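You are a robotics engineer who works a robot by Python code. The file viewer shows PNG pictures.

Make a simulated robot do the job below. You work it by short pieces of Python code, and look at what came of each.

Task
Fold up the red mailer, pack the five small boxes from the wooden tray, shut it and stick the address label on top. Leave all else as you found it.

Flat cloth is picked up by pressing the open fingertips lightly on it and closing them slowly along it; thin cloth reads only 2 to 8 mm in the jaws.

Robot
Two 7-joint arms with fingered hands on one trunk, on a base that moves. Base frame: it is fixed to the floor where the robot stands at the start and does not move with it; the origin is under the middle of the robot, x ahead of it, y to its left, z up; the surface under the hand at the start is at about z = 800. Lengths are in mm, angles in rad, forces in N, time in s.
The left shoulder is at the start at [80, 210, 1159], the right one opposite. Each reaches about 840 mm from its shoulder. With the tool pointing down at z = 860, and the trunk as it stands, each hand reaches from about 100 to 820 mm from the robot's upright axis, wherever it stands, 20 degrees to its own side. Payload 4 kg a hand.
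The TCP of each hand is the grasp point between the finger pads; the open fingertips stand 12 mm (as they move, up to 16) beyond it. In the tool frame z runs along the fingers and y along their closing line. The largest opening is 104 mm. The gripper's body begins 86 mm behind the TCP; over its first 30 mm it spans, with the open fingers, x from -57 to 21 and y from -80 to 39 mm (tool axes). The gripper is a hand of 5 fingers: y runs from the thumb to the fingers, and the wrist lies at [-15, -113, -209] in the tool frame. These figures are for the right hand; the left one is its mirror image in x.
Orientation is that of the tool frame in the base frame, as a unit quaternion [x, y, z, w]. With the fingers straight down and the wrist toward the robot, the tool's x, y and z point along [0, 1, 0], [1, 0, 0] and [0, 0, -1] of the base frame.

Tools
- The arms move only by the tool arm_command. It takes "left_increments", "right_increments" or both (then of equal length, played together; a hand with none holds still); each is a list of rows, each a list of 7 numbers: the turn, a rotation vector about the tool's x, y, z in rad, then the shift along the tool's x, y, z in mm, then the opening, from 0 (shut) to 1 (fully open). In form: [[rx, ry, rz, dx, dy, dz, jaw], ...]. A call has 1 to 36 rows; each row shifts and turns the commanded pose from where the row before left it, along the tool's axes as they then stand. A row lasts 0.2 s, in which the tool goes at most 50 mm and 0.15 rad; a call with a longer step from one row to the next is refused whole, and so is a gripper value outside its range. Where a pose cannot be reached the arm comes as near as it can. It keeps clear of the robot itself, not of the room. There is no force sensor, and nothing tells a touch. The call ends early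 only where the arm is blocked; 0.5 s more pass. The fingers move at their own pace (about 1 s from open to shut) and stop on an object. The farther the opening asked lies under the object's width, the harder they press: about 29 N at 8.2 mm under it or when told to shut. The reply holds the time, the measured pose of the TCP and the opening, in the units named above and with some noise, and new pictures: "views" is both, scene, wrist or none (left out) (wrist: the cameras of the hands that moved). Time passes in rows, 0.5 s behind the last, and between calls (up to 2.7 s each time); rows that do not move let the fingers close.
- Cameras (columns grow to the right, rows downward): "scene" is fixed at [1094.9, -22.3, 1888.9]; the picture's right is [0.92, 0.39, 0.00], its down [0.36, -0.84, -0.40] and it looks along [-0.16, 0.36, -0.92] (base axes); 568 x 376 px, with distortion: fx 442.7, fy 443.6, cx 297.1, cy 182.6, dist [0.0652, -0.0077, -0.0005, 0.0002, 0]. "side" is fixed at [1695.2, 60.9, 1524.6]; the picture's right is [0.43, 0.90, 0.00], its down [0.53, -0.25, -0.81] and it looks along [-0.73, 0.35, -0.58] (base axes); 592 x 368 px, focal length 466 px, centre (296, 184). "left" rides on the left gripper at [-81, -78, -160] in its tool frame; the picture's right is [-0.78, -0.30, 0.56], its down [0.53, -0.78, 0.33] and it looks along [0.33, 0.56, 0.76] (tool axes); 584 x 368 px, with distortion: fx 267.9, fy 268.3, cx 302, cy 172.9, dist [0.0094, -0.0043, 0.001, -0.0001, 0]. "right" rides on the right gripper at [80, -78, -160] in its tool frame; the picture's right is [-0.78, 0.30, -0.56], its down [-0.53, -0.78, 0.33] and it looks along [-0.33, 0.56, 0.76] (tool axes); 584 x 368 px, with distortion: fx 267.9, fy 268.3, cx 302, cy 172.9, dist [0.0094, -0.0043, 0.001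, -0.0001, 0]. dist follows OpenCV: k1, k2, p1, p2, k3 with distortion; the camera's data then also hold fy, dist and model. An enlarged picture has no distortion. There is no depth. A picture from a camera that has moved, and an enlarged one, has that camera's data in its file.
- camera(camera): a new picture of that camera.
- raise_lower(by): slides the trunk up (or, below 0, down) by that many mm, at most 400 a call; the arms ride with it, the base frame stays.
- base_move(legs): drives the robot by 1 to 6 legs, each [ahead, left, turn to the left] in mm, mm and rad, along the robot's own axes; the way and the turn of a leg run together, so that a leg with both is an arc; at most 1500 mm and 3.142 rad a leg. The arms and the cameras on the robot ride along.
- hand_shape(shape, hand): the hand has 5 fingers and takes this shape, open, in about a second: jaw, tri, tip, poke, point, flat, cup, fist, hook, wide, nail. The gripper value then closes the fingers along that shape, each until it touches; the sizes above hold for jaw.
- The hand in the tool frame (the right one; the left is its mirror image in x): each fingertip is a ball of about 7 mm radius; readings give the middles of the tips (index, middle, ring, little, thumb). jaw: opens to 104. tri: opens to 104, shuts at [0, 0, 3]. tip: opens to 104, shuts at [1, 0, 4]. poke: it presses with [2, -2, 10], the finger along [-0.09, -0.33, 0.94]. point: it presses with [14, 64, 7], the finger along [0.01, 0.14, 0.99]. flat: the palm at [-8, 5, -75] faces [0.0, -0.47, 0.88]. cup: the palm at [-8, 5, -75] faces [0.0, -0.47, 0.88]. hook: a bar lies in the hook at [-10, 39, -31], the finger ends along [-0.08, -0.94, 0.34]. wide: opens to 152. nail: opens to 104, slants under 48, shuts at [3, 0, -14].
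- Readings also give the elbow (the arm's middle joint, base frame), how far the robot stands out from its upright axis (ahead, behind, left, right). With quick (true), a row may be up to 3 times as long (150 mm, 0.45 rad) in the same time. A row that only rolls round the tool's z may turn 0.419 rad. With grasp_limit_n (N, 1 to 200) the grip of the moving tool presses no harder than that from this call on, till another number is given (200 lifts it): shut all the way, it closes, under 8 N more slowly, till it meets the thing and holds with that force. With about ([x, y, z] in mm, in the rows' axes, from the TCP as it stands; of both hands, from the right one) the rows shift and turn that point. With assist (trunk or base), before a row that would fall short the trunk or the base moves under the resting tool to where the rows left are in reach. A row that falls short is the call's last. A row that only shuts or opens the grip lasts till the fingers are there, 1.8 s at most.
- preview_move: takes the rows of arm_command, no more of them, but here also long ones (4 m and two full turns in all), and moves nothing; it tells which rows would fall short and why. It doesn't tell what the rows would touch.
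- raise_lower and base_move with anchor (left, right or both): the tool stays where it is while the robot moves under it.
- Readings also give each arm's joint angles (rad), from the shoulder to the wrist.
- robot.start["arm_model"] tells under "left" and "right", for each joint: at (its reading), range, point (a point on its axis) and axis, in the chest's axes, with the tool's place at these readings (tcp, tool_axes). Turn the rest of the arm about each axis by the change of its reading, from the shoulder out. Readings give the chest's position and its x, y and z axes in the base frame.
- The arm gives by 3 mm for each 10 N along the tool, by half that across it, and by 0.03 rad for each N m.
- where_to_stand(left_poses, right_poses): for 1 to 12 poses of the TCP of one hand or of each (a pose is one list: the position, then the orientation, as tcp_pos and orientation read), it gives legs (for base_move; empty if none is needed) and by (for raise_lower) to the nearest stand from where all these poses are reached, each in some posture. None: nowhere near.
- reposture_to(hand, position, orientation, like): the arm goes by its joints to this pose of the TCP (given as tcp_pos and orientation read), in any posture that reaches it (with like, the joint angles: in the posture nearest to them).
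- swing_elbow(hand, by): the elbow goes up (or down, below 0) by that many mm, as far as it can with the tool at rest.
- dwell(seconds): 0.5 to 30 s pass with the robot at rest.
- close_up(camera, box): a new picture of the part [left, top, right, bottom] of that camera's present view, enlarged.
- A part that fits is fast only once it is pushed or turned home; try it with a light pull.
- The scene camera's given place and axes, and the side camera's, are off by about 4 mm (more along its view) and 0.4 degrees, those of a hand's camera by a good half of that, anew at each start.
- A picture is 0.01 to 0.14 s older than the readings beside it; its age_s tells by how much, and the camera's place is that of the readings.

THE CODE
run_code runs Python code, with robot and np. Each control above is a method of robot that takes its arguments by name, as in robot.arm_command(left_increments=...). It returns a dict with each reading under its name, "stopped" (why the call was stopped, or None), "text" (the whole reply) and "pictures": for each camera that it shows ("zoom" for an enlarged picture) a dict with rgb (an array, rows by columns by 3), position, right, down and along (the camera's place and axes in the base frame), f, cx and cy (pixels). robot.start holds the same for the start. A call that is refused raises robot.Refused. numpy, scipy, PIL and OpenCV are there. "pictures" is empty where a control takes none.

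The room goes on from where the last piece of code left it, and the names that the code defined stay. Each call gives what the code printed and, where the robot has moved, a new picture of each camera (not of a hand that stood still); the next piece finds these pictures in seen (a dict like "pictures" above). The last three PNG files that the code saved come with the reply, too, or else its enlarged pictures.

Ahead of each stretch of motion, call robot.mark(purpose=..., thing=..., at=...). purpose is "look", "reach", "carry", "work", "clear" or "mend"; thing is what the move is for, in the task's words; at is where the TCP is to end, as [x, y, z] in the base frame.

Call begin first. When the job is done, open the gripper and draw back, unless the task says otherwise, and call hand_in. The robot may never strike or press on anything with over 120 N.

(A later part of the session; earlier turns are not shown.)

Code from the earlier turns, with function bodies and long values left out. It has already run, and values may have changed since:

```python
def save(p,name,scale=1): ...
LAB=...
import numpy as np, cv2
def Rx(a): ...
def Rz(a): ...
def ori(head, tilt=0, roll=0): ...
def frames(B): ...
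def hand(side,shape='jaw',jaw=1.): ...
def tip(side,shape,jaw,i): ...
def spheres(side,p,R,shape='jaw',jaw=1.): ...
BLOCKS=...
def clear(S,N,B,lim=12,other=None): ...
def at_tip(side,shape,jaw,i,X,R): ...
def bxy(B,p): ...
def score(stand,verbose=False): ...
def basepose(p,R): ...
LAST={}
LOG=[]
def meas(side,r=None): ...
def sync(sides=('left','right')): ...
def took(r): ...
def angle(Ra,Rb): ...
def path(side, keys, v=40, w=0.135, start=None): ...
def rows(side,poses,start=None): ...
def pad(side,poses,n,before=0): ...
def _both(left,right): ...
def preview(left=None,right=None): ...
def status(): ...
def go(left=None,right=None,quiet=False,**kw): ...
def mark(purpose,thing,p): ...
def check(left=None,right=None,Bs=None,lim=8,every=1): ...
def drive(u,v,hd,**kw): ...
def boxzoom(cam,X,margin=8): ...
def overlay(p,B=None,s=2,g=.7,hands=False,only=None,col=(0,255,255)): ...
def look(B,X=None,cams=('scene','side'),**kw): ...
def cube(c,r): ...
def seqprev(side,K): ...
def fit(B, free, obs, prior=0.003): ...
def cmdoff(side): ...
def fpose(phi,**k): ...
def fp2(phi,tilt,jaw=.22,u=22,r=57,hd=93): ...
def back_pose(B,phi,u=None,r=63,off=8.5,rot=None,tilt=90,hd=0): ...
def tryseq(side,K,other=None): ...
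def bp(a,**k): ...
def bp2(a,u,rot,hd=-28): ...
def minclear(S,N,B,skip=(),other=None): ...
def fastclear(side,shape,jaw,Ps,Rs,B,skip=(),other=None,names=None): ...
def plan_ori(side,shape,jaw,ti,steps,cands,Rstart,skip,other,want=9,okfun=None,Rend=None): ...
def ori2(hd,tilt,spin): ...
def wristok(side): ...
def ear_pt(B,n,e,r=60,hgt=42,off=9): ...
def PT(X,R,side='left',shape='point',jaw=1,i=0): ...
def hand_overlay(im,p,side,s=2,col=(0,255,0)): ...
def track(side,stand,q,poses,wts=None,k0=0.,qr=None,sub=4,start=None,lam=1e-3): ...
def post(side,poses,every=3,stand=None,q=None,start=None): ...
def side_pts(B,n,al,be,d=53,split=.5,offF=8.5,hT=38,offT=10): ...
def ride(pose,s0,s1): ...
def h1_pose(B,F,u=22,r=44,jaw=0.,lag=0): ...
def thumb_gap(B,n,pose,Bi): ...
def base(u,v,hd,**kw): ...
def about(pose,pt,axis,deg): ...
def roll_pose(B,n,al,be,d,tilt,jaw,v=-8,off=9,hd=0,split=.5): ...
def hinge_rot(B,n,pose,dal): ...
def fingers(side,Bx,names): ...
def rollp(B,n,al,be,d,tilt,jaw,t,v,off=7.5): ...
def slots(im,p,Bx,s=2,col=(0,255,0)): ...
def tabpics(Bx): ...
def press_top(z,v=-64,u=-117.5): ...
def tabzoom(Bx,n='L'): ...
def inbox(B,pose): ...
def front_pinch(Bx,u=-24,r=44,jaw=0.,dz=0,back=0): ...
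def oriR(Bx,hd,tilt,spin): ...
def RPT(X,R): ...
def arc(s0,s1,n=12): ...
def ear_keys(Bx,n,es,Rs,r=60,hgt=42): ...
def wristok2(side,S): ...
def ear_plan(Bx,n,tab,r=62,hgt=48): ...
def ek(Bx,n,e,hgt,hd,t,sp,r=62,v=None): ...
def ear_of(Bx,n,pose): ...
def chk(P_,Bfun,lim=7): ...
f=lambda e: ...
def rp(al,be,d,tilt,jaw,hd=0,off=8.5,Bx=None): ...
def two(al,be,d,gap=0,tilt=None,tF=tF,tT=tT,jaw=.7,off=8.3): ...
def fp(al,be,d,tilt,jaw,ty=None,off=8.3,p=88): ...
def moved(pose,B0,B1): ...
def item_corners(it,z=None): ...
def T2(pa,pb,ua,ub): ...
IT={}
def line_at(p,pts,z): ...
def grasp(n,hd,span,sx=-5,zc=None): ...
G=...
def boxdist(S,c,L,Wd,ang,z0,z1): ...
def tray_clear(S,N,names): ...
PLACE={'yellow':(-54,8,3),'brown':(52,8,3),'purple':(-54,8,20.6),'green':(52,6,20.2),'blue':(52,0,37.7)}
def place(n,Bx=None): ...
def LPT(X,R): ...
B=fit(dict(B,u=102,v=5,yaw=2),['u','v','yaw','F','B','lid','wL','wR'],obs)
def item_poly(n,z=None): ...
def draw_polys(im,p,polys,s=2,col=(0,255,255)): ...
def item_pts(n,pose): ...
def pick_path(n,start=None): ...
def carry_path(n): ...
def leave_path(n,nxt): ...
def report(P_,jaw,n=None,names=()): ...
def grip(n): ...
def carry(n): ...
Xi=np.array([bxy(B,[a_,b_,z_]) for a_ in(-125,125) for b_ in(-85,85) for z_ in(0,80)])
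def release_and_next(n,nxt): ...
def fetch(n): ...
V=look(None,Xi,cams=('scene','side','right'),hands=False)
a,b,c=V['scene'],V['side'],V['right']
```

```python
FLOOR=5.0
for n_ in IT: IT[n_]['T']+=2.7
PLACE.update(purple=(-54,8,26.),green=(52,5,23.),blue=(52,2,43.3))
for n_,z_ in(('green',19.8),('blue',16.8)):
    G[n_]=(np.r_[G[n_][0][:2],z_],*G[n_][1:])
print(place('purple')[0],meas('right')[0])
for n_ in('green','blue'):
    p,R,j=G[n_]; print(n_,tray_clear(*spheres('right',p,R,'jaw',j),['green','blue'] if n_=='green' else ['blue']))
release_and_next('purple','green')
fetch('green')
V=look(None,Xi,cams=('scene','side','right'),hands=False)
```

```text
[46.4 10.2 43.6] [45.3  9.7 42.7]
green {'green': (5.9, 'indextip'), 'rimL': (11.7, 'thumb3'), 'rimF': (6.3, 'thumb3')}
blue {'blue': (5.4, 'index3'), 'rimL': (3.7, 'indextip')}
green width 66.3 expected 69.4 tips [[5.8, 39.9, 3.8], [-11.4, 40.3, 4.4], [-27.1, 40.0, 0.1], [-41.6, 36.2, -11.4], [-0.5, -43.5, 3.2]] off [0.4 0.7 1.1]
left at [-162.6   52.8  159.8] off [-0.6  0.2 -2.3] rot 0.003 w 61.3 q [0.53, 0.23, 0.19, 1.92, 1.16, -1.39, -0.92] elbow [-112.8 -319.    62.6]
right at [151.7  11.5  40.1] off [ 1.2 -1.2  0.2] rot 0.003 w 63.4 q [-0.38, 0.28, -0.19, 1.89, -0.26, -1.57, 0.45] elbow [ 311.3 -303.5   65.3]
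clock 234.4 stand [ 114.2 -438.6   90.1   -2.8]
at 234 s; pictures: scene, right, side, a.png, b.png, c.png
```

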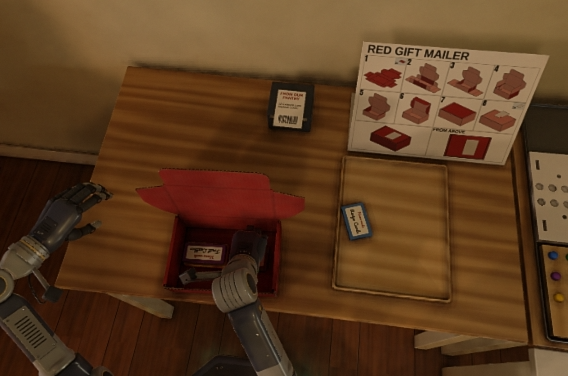

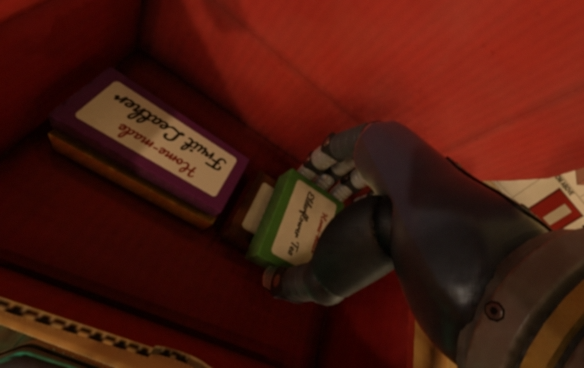

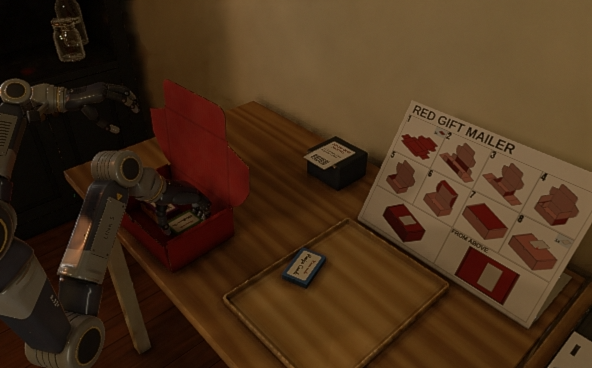

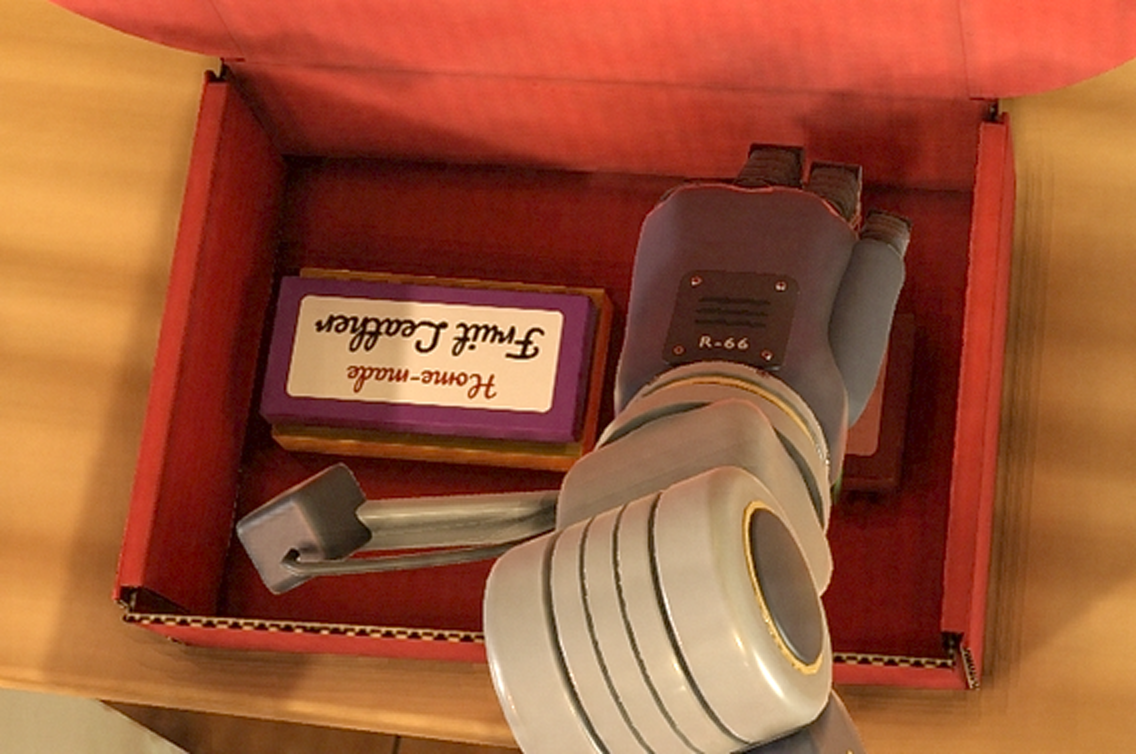

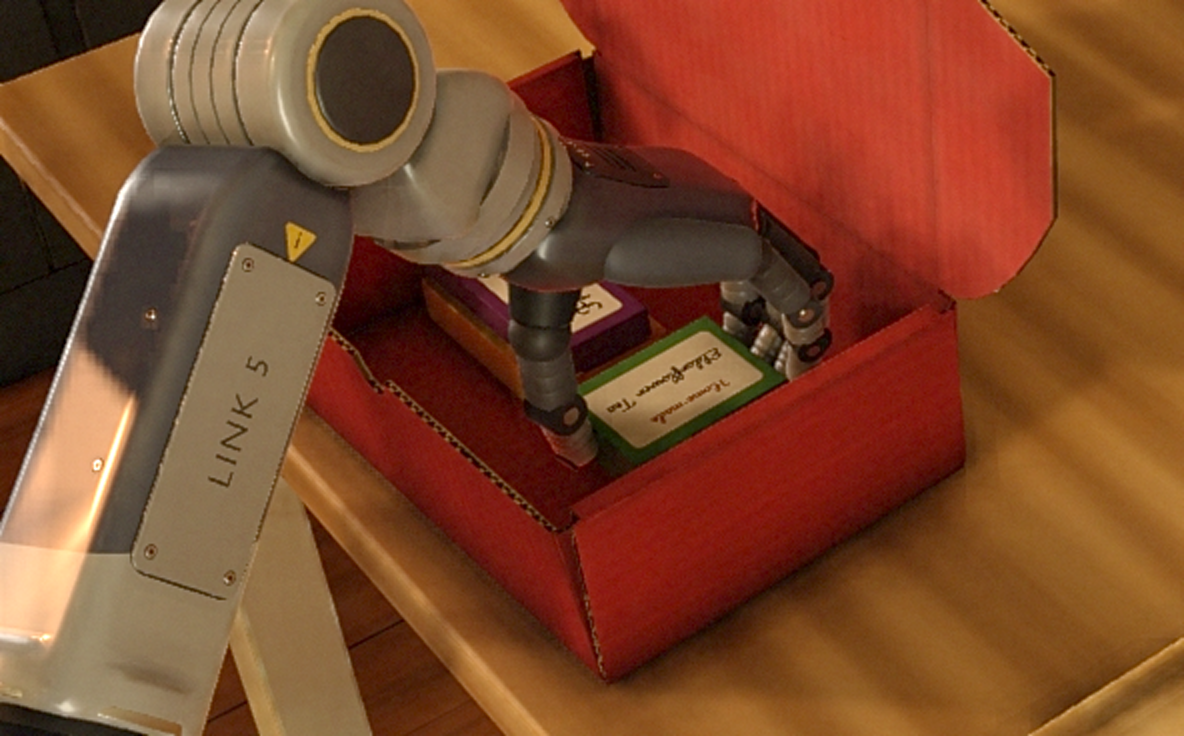

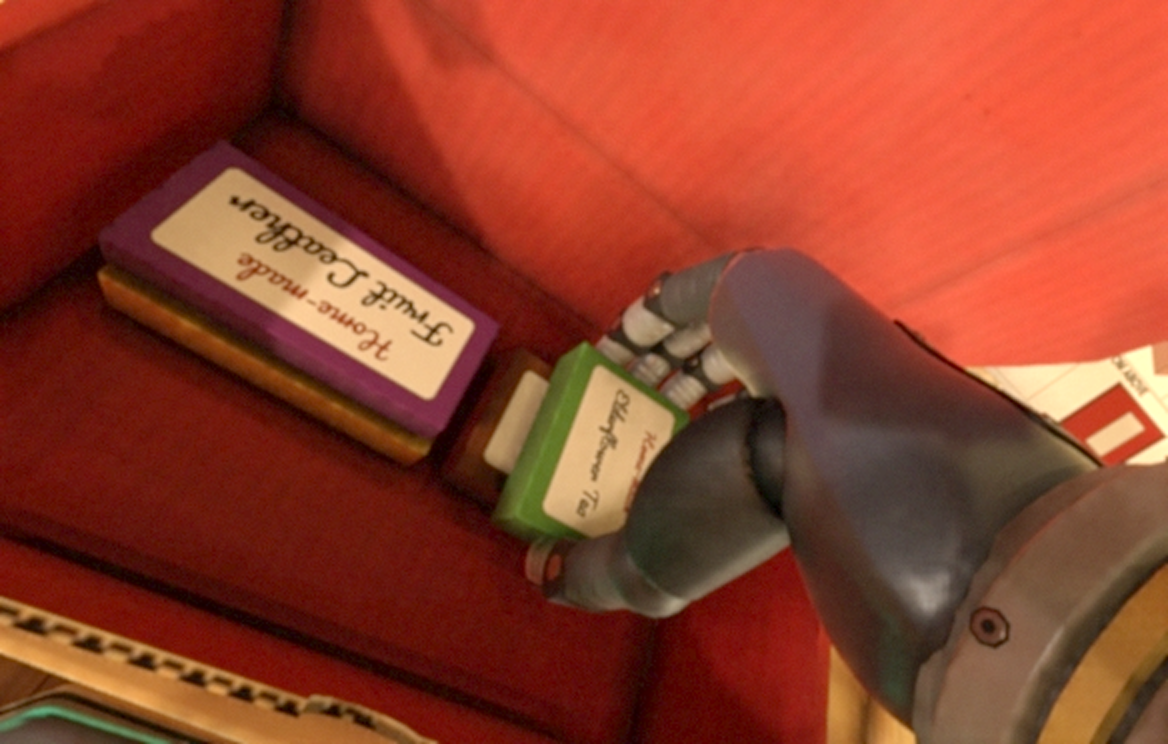

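```python
_cp=carry_path
def carry_path(n):
    P_=_cp(n)
    if n=='blue': P_=[(k[0]+[2.5*(i<2),0,0],k[1],k[2]) for i,k in enumerate(P_)]
    return P_
print(report(carry_path('blue'),.86,'blue',()), place('blue')[0])
release_and_next('green','blue')
fetch('blue')
V=look(None,Xi,cams=('scene','side','right'),hands=False)
```

```text
{'rimL': (3.7, 'item', 0), 'lid': (17.2, 'middle2', 13), 'B': (16.6, 'middle2', 13), 'F': (21.5, 'thumb2', 13), 'pR': (21.8, 'little3', 13), 'iR': (21.8, 'little3', 13)} [150.6   9.7  56.1]
blue width 85.2 expected 89.0 tips [[6.8, 49.7, 4.1], [-10.5, 50.4, 4.4], [-28.1, 50.1, 1.0], [-42.8, 41.5, -12.2], [0.4, -53.3, 2.2]] off [-0.4 -0.4  1.4]
left at [-162.6   52.8  159.8] off [-0.6  0.2 -2.3] rot 0.003 w 61.3 q [0.53, 0.23, 0.19, 1.93, 1.16, -1.39, -0.92] elbow [-111.6 -319.2   58.6]
right at [151.5   9.3  59.6] off [ 0.9 -0.4  2.1] rot 0.004 w 84.5 q [-0.37, 0.32, -0.21, 1.92, -0.26, -1.64, 0.44] elbow [ 304.3 -292.2   66.5]
clock 243.4 stand [ 114.2 -438.6   90.1   -1.3]
at 243 s; pictures: scene, right, side, a.png, b.png, c.png
```

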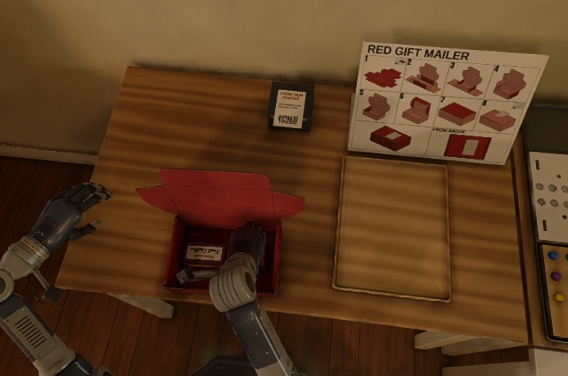

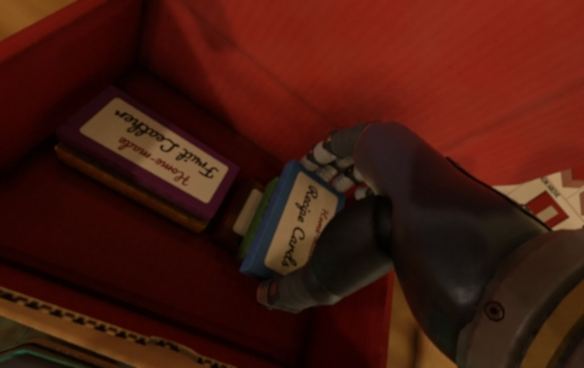

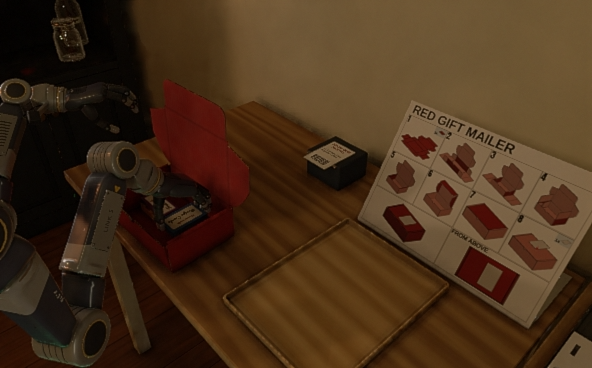

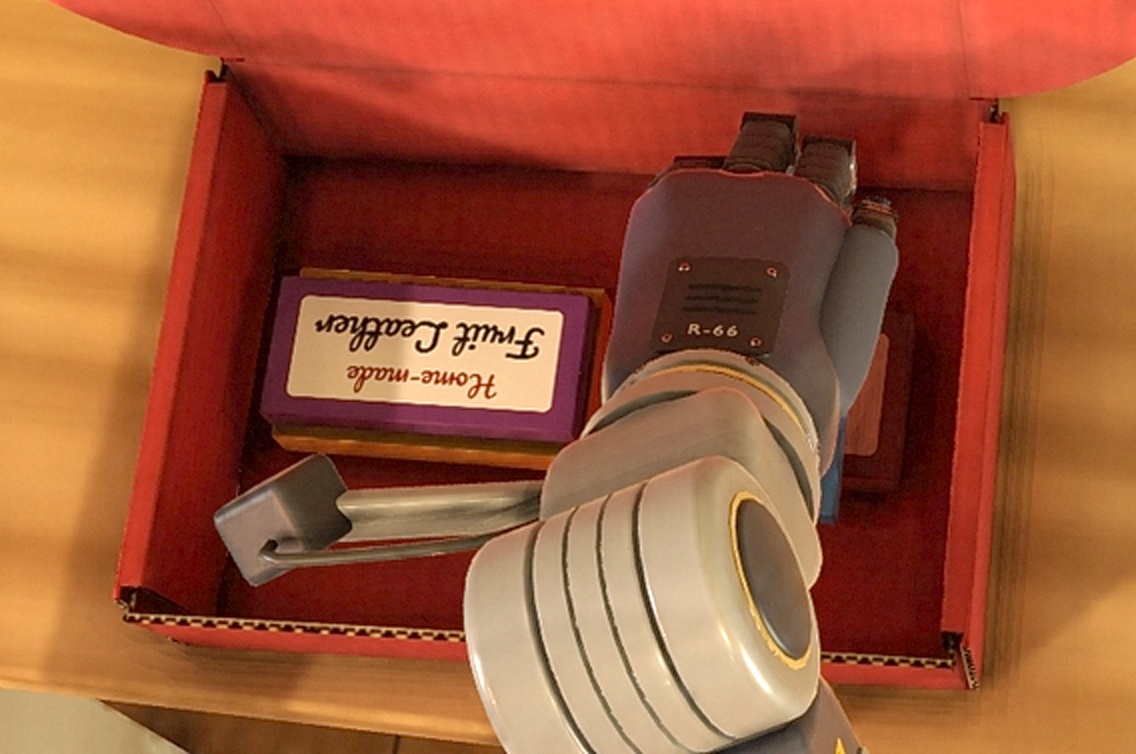

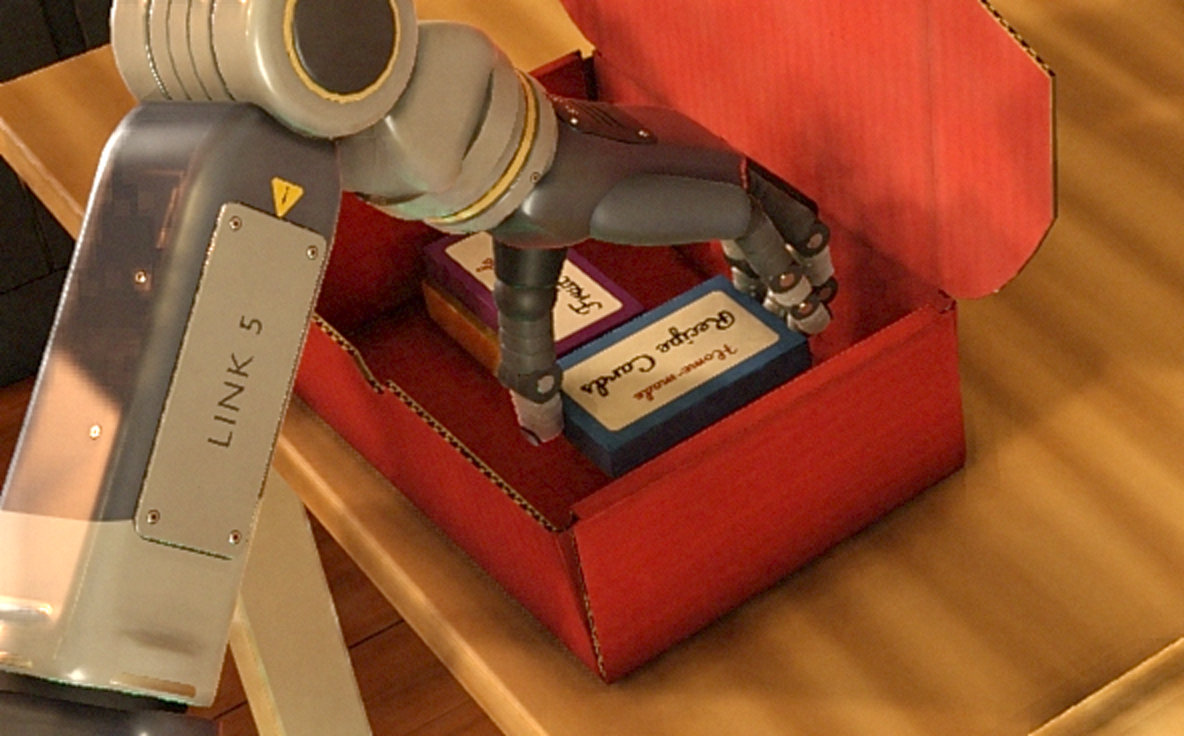

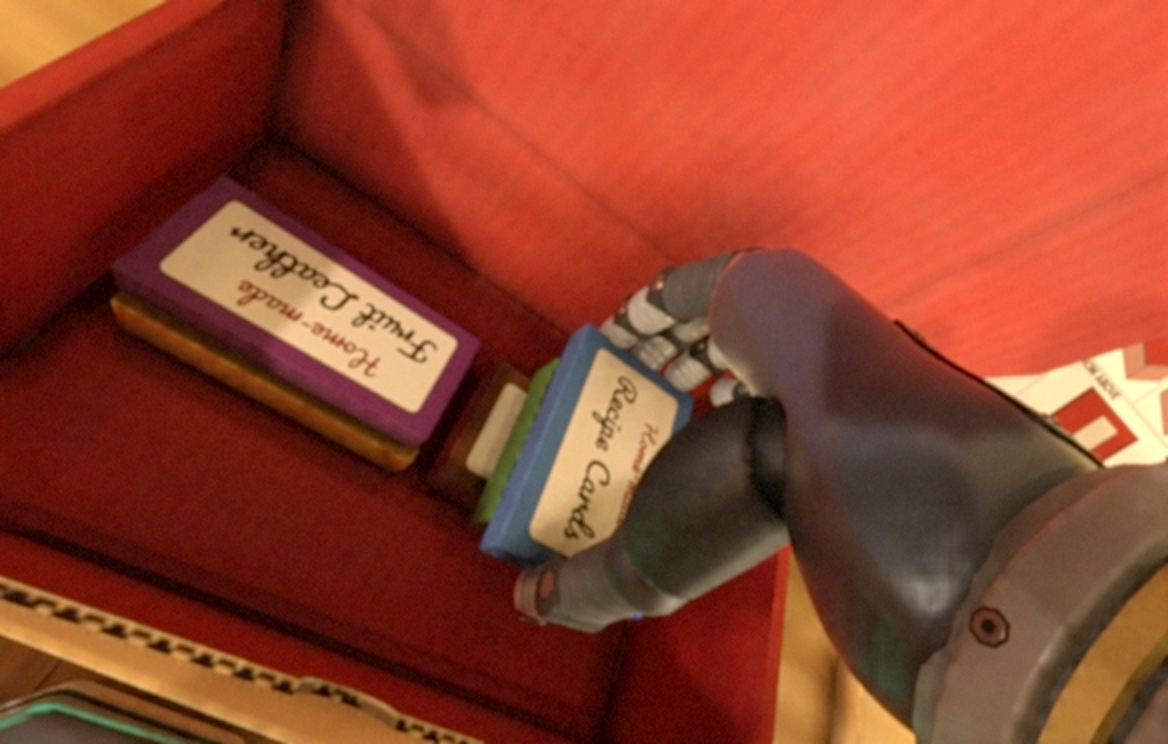

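```python
Bt=dict(B,u=40,v=135,yaw=0.)
def hsign(side): return 1 if side=='right' else -1
def ptpose(side,X,R): return (at_tip(side,'point',1,0,X,R),R,1.)
def finger_on(Bx,side,panel,edge,inward,R,s=20,off=9):
    # index laid over a free edge (point 'edge' on the flat, 'inward' = flat direction to the crease); once the flap is parallel to it, the tip lies on the face
    Rr,t=frames(Bx)[panel]; E=Rr@np.r_[edge,0]+t; a=Rr@np.r_[inward,0]; n=-Rr[:,2]; e=np.cross(a,n)
    f=R@np.array([0.01*hsign(side),.14,.99]); f=f/np.linalg.norm(f)
    if f@n>0:
        m=np.cross(f,e); m/=np.linalg.norm(m); m=m*np.sign(m@(n-a)); return E+m*off+f*s
    fa=f@a; fe=f@e; return E+a*s*np.hypot(fa,f@n)+e*s*fe+n*off
def tuck_pose(Bx,lam,phi,hd,tilt,u=45,s=22):
    Bi=dict(Bx,lid=lam,tuck=phi); R=ori(hd+Bx['yaw'],tilt); return ptpose('right',finger_on(Bi,'right','tuck',(u,388),(0,-1),R,s),R),Bi
UP=-25; Lt=front_pinch(Bt,u=UP); oth=spheres('left',Lt[0],Lt[1],'jaw',0)
TA=[(1,0,122,58),(8,2,122,58),(14,4,122,58),(17,15,122,58),(19,35,122,57),(21,60,122,55),(23,90,122,53),(24,115,122,52)]
KA=[]
for t_ in TA:
    k,Bi=tuck_pose(Bt,*t_); KA.append(k); print(t_[:2],(k[0]+k[1]@tip('right','point',1,0)).round(),clear(*spheres('right',k[0],k[1],'point',1),Bi,14,other=oth))
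post('right',path('right',KA,v=30),every=4)
def wing_pose(Bx,side,lam,w,hd=28,tilt=45,follow=.6,r=110,s=20,lam0=10):
    sg=hsign(side); Bi=dict(Bx,lid=lam,wL=w,wR=w); R=Rz(Bx['yaw'])@Rx((lam-lam0)*follow)@ori(90+sg*hd,tilt)
    return ptpose(side,finger_on(Bi,side,'wR' if sg>0 else 'wL',(sg*182,158.3+r),(-sg,0),R,s),R),Bi
Bw_=dict(Bt,tuck=57)
TW=[(10,0),(14,4),(16,20),(17,45),(18,70),(20,97),(32,97),(45,96),(56,94)]
KWl=[];KWr=[]
for lam,w in TW:
    l,Bi=wing_pose(Bw_,'left',lam,w); r,_=wing_pose(Bw_,'right',lam,w); KWl.append(l); KWr.append(r)
    print((lam,w),(r[0]+r[1]@tip('right','point',1,0)-[40,135,0]).round(),clear(*spheres('right',r[0],r[1],'point',1),Bi,14,other=spheres('left',l[0],l[1],'point',1)))
post('right',path('right',KWr,v=30),every=4); post('left',path('left',KWl,v=30),every=4);
```

```text
(1, 0) [ 74. 257. 307.] {'tuck': (-9.2, 'ring1')}
(8, 2) [ 74. 227. 306.] {'tuck': (-6.1, 'ring1'), 'other': (30.2, 'cam/cam')}
(14, 4) [ 74. 201. 303.] {'tuck': (-3.4, 'ring1'), 'other': (15.0, 'cam/cam')}
(17, 15) [ 74. 176. 295.] {'tuck': (-1.3, 'index2'), 'other': (5.3, 'cam/cam')}
(19, 35) [ 74. 150. 277.] {'tuck': (-1.3, 'index2'), 'other': (4.4, 'cam/cam')}
(21, 60) [ 74. 129. 251.] {'tuck': (0.5, 'indextip'), 'other': (14.3, 'cam/cam')}
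(23, 90) [ 75. 120. 221.] {'tuck': (0.5, 'indextip'), 'other': (22.7, 'cam/cam')}
(24, 115) [ 75. 126. 199.] {'tuck': (0.5, 'indextip'), 'other': (23.3, 'cam/cam')}
  right 0 [-0.34, 0.41, -0.19, 1.84, -0.21, -1.58, 0.38] elbow [ 295. -262.   75.] wrist [174. -77. 280.] err 0.0
  right 4 [-0.26, 0.67, -0.14, 1.61, -0.06, -1.3, 0.23] elbow [ 284. -195.  110.] wrist [187.  -2. 319.] err 0.0
  right 8 [-0.21, 0.73, -0.13, 1.52, 0.1, -1.0, 0.08] elbow [ 290. -178.  121.] wrist [205.  28. 324.] err 0.0
  right 12 [-0.13, 0.68, -0.17, 1.49, 0.36, -0.69, -0.16] elbow [ 307. -187.  113.] wrist [227.  37. 298.] err 0.0
  right 16 [-0.02, 0.56, -0.27, 1.57, 0.64, -0.5, -0.4] elbow [ 327. -216.   94.] wrist [243.  16. 265.] err 0.0
  right 20 [-0.05, 0.32, -0.26, 1.83, 0.52, -0.53, -0.35] elbow [ 327. -284.   67.] wrist [243. -57. 246.] err 0.0
  right 24 [-0.03, 0.11, -0.28, 1.9, 0.54, -0.49, -0.45] elbow [ 331. -346.   57.] wrist [245. -96. 201.] err 0.0
  right 25 [-0.02, 0.1, -0.29, 1.85, 0.59, -0.46, -0.52] elbow [ 331. -348.   57.] wrist [245. -91. 186.] err 0.0
(10, 0) [182.  95. 176.] {'wR': (-0.3, 'index2')}
(14, 4) [182.  84. 175.] {'wR': (-0.3, 'index2')}
(16, 20) [178.  62. 171.] {'wR': (-0.3, 'index2')}
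(17, 45) [162.  36. 165.] {'wR': (-0.3, 'index2')}
(18, 70) [141.  19. 161.] {'wR': (0.5, 'indextip')}
(20, 97) [117.  10. 156.] {'wR': (0.5, 'indextip')}
(32, 97) [117.  -5. 137.] {'sR': (12.3, 'thumb2'), 'pR': (12.3, 'thumb2'), 'wR': (0.5, 'indextip')}
(45, 96) [118. -16. 113.] {'eFR': (3.0, 'thumb2'), 'sR': (0.0, 'thumb2'), 'pR': (0.5, 'thumb3'), 'iR': (6.5, 'thumb2'), 'wR': (0.5, 'indextip'), 'table': (6.7, 'wrist')}
(56, 94) [120. -21.  92.] {'eFR': (4.9, 'thumb2'), 'sR': (1.9, 'thumb2'), 'pR': (4.5, 'indextip'), 'iR': (4.6, 'indextip'), 'wR': (0.5, 'indextip'), 'table': (-39.8, 'wrist'), 'apron': (-3.2, 'wrist')}
  right 0 [-0.29, 0.37, -0.16, 1.87, -0.18, -1.55, 0.32] elbow [ 303. -273.   71.] wrist [196. -76. 271.] err 0.0
  right 4 [-0.08, 0.48, -0.06, 1.7, 0.12, -1.21, -0.04] elbow [ 316. -239.   83.] wrist [280.  -8. 271.] err 0.0
  right 8 [0.06, 0.44, -0.02, 1.62, 0.51, -0.93, -0.44] elbow [ 332. -249.   78.] wrist [343.   5. 238.] err 0.0
  right 12 [0.15, 0.31, -0.01, 1.6, 1.02, -0.76, -0.96] elbow [ 337. -288.   66.] wrist [376. -14. 185.] err 0.0
  right 16 [0.09, 0.08, -0.05, 1.78, 1.01, -0.62, -0.98] elbow [ 327. -356.   57.] wrist [336. -74. 163.] err 0.0
  right 20 [0.07, -0.07, -0.11, 1.61, 1.93, -0.47, -2.06] elbow [ 325. -401.   60.] wrist [ 311. -101.   72.] err 0.0
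  right 22 [0.12, -0.05, -0.15, 1.37, 2.4, -0.71, -2.63] elbow [ 325. -394.   59.] wrist [314. -98.   5.] err 0.0
  left 0 [0.48, 0.33, 0.15, 1.77, 1.12, -1.3, -0.94] elbow [-128. -290.   68.] wrist [-281.  -93.  236.] err 0.0
  left 4 [0.42, 0.53, 0.13, 1.4, 1.14, -1.14, -1.09] elbow [-147. -237.   90.] wrist [-293.   -5.  213.] err 0.0
  left 8 [0.42, 0.44, 0.16, 1.42, 1.26, -1.12, -1.24] elbow [-136. -261.   78.] wrist [-294.  -26.  181.] err 0.0
  left 12 [0.35, 0.18, 0.14, 1.66, 1.31, -1.03, -1.26] elbow [-103. -329.   60.] wrist [-240.  -80.  158.] err 0.0
  left 16 [0.33, 0.05, 0.16, 1.4, 1.89, -1.04, -2.03] elbow [ -89. -365.   58.] wrist [-232. -102.   40.] err 0.0
  left 17 [0.33, 0.07, 0.17, 1.25, 2.01, -1.12, -2.23] elbow [ -92. -358.   58.] wrist [-234.  -98.    5.] err 0.0
at 243 s; pictures: none, as the robot has not moved
```

```python
import inspect
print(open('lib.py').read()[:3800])
import dis
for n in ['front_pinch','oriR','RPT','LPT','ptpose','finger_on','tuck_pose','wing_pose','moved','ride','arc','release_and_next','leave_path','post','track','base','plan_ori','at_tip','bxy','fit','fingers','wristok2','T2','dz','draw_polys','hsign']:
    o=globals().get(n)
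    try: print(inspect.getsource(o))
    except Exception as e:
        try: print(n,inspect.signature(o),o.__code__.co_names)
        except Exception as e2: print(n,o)
V=look(B)
```

```text
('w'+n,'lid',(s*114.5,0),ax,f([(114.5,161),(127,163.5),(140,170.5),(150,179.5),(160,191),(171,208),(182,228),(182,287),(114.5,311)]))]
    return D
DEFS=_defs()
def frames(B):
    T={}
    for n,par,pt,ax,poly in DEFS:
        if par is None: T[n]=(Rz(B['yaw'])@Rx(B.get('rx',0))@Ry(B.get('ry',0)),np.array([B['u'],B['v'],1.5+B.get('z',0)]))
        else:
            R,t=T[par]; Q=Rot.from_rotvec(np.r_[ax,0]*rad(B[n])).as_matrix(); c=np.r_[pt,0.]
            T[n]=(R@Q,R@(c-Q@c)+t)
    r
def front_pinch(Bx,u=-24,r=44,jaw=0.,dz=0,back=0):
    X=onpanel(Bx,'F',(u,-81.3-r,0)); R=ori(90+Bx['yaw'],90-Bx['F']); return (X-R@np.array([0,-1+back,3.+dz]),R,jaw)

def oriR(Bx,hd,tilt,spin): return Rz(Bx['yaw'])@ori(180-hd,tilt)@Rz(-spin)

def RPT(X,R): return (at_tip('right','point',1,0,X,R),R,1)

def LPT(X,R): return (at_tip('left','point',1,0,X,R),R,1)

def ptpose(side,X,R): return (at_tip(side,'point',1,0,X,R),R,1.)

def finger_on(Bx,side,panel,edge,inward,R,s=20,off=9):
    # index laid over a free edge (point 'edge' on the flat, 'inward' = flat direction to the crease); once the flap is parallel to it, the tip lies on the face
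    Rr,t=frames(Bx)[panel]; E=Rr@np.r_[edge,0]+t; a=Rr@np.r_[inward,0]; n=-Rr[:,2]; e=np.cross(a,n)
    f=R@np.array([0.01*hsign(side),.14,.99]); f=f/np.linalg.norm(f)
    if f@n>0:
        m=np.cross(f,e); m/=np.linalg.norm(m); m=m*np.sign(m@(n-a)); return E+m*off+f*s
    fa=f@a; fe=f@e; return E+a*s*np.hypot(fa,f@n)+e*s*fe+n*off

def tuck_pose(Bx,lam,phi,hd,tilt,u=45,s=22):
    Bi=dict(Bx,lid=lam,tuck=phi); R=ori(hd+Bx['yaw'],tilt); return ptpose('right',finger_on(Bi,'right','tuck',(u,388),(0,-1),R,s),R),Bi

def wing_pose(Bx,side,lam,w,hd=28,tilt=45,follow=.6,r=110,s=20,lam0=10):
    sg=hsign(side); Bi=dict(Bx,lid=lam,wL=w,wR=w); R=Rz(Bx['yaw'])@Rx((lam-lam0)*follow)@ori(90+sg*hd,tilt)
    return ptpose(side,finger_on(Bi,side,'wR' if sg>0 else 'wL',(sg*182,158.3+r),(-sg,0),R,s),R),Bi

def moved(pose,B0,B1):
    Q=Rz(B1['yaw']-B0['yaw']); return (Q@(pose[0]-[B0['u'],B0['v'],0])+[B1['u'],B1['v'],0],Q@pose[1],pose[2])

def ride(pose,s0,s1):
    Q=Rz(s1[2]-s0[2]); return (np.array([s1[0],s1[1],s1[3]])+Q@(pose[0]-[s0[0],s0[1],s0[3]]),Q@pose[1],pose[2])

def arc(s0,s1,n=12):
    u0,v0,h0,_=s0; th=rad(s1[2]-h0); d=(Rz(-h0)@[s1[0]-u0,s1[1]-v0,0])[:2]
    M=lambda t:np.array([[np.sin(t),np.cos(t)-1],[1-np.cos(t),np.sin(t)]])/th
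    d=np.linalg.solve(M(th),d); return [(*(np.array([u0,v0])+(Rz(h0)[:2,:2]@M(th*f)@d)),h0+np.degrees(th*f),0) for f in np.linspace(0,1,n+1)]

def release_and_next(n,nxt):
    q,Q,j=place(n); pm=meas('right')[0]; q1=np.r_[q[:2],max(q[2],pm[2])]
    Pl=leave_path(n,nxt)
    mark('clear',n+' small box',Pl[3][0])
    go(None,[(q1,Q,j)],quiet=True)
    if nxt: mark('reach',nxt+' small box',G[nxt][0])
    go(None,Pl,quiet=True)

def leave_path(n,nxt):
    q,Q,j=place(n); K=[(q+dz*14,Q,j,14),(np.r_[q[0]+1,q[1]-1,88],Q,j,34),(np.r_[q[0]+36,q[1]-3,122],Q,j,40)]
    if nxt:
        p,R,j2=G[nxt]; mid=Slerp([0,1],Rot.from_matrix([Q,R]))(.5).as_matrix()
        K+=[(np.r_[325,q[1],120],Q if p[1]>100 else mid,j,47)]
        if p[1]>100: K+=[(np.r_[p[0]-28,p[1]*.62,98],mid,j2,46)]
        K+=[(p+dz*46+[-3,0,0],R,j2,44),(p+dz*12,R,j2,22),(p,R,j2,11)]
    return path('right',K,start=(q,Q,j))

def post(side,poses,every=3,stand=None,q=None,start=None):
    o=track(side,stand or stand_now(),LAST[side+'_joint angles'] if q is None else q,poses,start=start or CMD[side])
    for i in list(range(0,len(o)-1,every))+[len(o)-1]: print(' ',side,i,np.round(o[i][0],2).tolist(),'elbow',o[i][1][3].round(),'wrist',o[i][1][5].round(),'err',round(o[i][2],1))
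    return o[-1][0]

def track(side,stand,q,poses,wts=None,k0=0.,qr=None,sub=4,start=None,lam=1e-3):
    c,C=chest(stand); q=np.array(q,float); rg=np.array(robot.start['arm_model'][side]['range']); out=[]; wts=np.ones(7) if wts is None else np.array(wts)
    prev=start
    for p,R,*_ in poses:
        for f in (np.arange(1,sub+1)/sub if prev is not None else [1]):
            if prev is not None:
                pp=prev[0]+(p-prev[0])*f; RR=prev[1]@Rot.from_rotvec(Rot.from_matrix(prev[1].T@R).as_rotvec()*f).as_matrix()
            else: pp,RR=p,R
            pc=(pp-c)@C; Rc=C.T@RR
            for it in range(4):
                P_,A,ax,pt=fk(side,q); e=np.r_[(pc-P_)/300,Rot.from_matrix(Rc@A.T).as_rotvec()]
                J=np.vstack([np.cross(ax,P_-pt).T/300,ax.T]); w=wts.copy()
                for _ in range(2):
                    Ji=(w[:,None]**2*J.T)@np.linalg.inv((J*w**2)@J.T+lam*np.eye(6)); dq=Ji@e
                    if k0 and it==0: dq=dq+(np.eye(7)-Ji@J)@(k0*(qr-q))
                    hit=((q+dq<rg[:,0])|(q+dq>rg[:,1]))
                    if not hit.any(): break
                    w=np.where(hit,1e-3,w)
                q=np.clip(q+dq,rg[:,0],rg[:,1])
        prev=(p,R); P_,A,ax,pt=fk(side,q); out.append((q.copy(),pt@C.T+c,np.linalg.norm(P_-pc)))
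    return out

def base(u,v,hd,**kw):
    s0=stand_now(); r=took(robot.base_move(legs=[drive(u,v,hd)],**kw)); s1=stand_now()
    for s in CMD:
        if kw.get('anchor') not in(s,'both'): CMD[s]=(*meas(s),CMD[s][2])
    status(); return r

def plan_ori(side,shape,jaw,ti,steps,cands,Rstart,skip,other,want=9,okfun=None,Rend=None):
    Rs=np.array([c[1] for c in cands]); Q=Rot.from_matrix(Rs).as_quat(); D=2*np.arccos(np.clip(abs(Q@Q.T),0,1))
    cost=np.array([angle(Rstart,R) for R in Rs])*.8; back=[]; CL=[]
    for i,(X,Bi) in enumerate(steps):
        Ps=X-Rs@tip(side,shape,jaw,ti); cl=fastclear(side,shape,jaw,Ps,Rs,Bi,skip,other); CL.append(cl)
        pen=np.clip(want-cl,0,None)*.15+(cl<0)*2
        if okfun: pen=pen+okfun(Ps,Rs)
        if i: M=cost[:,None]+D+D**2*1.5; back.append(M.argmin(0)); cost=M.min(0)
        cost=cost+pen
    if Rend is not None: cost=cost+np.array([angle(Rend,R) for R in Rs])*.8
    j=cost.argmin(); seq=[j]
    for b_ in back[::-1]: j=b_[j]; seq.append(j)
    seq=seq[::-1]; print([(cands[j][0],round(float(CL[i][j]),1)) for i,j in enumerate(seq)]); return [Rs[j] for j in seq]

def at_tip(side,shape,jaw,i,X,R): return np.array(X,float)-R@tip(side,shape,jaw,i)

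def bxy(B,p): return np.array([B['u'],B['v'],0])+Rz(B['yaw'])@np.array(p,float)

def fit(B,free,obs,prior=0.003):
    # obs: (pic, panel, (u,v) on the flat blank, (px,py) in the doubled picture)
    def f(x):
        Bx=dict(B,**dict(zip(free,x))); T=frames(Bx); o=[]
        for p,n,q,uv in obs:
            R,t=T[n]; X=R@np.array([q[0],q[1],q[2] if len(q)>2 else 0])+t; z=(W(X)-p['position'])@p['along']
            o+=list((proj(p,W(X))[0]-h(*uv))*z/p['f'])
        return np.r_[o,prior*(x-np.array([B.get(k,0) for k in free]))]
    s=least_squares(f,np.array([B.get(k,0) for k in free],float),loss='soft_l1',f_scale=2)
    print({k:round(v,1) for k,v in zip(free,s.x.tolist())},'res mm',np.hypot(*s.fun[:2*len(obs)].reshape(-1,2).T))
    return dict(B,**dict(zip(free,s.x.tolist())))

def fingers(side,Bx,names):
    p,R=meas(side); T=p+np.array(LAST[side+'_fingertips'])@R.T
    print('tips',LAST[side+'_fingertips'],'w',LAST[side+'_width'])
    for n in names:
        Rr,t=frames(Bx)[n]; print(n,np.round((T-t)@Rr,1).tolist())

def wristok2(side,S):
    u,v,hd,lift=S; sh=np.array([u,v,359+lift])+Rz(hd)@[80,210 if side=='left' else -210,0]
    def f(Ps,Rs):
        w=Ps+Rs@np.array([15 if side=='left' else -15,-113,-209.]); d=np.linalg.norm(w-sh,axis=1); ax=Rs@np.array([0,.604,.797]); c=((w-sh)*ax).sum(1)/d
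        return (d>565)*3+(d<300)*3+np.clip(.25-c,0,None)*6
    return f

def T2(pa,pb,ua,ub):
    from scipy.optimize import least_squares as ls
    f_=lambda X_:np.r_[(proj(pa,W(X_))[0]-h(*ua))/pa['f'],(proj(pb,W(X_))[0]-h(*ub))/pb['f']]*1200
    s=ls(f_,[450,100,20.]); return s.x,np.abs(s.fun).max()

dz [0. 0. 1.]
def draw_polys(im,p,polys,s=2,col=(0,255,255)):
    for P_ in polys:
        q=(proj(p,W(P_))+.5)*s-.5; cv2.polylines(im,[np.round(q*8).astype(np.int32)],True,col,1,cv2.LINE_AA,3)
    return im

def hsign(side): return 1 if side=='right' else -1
at 243 s; pictures: a.png, b.png
```

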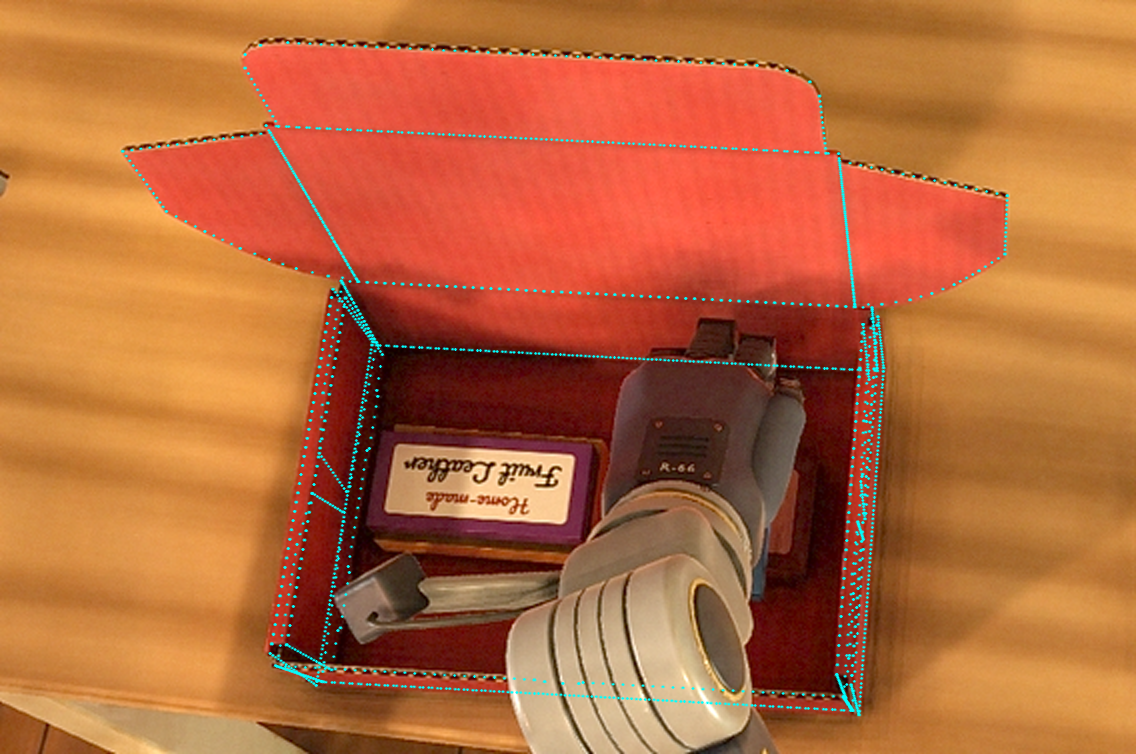

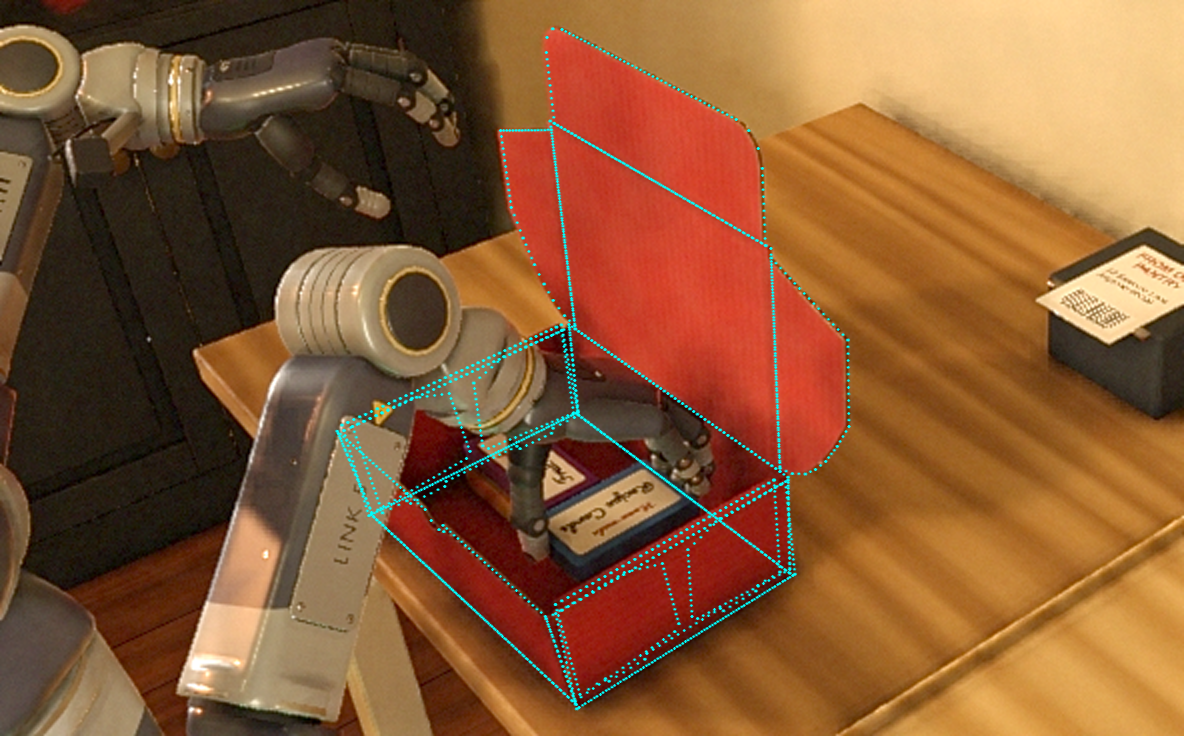

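```python
s=open('lib.py').read(); print(s[:s.find('# ---------- mailer')][:3600])
print(B); print(Bt,UP,TA,TW); print(LAB); status(); print(place('blue')); print(BLOCKS)
print(robot.start['arm_model']['right']['range'])
print(LOG[-1])
```

```text
import numpy as np, cv2
from scipy.spatial.transform import Rotation as Rot, Slerp
from scipy.interpolate import PchipInterpolator
from PIL import Image, ImageDraw
rad=np.radians
{'F': 85.01255639549017, 'B': 85.53177767320155, 'eFL': 90, 'eFR': 90, 'eBL': 90, 'eBR': 90, 'sL': 90, 'sR': 90, 'pL': 90, 'pR': 90, 'iL': 90, 'iR': 90, 'lid': 1.0732262316246404, 'wL': 0.10713879170879606, 'wR': 0.4127838500526372, 'tuck': -0.22599485562035765, 'u': 105.7618537359647, 'v': 5.311028948474679, 'yaw': 3.0321633768102627, 'rx': 0, 'ry': 0, 'z': 0}
{'F': 85.01255639549017, 'B': 85.53177767320155, 'eFL': 90, 'eFR': 90, 'eBL': 90, 'eBR': 90, 'sL': 90, 'sR': 90, 'pL': 90, 'pR': 90, 'iL': 90, 'iR': 90, 'lid': 1.0732262316246404, 'wL': 0.10713879170879606, 'wR': 0.4127838500526372, 'tuck': -0.22599485562035765, 'u': 40, 'v': 135, 'yaw': 0.0, 'rx': 0, 'ry': 0, 'z': 0} -25 [(1, 0, 122, 58), (8, 2, 122, 58), (14, 4, 122, 58), (17, 15, 122, 58), (19, 35, 122, 57), (21, 60, 122, 55), (23, 90, 122, 53), (24, 115, 122, 52)] [(10, 0), (14, 4), (16, 20), (17, 45), (18, 70), (20, 97), (32, 97), (45, 96), (56, 94)]
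[[175.9 470.4  76.3]
 [251.9 469.9  76.1]
 [251.4 356.1  75.2]
 [175.3 356.8  74.9]]
left at [-162.6   52.8  159.8] off [-0.6  0.2 -2.3] rot 0.003 w 61.3 q [0.53, 0.23, 0.19, 1.93, 1.16, -1.39, -0.92] elbow [-111.6 -319.2   58.6]
right at [151.5   9.3  59.6] off [ 0.9 -0.4  2.1] rot 0.004 w 84.5 q [-0.37, 0.32, -0.21, 1.92, -0.26, -1.64, 0.44] elbow [ 304.3 -292.2   66.5]
clock 243.4 stand [ 114.2 -438.6   90.1   -1.3]
(array([150.6,   9.7,  57.5]), array([[-1. , -0.1, -0. ],
       [-0.1,  1. ,  0. ],
       [ 0. ,  0. , -1. ]]), 1.0)
{'table': ([-295, -98, -28], [900, 563, 0]), 'apron': ([-265, -72, -110], [870, 540, -28]), 'disp': ([155, 389, 0], [273, 497, 75]), 'card': ([380, 340, 0], [800, 560, 265]), 'wall': ([-2000, 575, -800], [2000, 700, 1500])}
[[-1.8675, 1.8675], [-1.15192, 2.16421], [-2.56563, 2.56563], [0.03491, 2.56563], [-2.86234, 2.86234], [-2.00713, 2.00713], [-3.00197, 3.00197]]
clock: 243.4
left_tcp_pos: [559.8, 123.8, 959.8]
left_orientation: [0.078, 0.931, 0.355, 0.034]
left_width: 61.3
left_shape: jaw
left_fingertips: [[-6.4, 38.7, 3.7], [11.2, 38.1, 3.2], [27.4, 39.1, -0.7], [42.1, 40.9, -12.0], [-0.3, -40.0, 2.6]]
left_joint angles: [0.534, 0.227, 0.192, 1.927, 1.159, -1.388, -0.92]
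left_elbow: [717.3, -217.1, 858.6]
right_tcp_pos: [872.9, 174.0, 859.6]
right_orientation: [-0.173, 0.985, 0.01, -0.001]
right_width: 84.5
right_shape: jaw
right_fingertips: [[6.8, 49.7, 4.1], [-10.5, 50.4, 4.4], [-27.8, 50.3, 0.1], [-40.9, 44.5, -12.7], [0.1, -50.4, 3.0]]
right_joint angles: [-0.374, 0.321, -0.211, 1.922, -0.258, -1.644, 0.443]
right_elbow: [1107.1, -69.7, 866.5]
right joints allow a turn about the tool's z of: [2.967, -4.014]
trunk travel left (down, up): [-533.0, 307.0]
robot x, y, heading: [968.1, -265.3, 1.87]
stands out: [544.0, 270.0, 456.0, 293.0]
chest position: [972.1, -265.6, 1157.7]
chest axes: [[-0.2919, 0.9564, -0.0019], [-0.9564, -0.2919, -0.0007], [-0.0012, 0.0016, 1.0]]
at 243 s; pictures: none, as the robot has not moved
```

```python
p=boxzoom('scene',cube([590,450,130],[215,110,135])); save(overlay(p,None,s=2,g=.9),'a.png')
p=boxzoom('side',cube([590,450,130],[215,110,135])); save(overlay(p,None,s=2,g=.9),'b.png')
p=robot.camera(camera='scene')['pictures']['scene']; save(overlay(p,None,s=2,g=.8),'c.png')
```

```text
at 243 s; pictures: a.png, b.png, c.png
```

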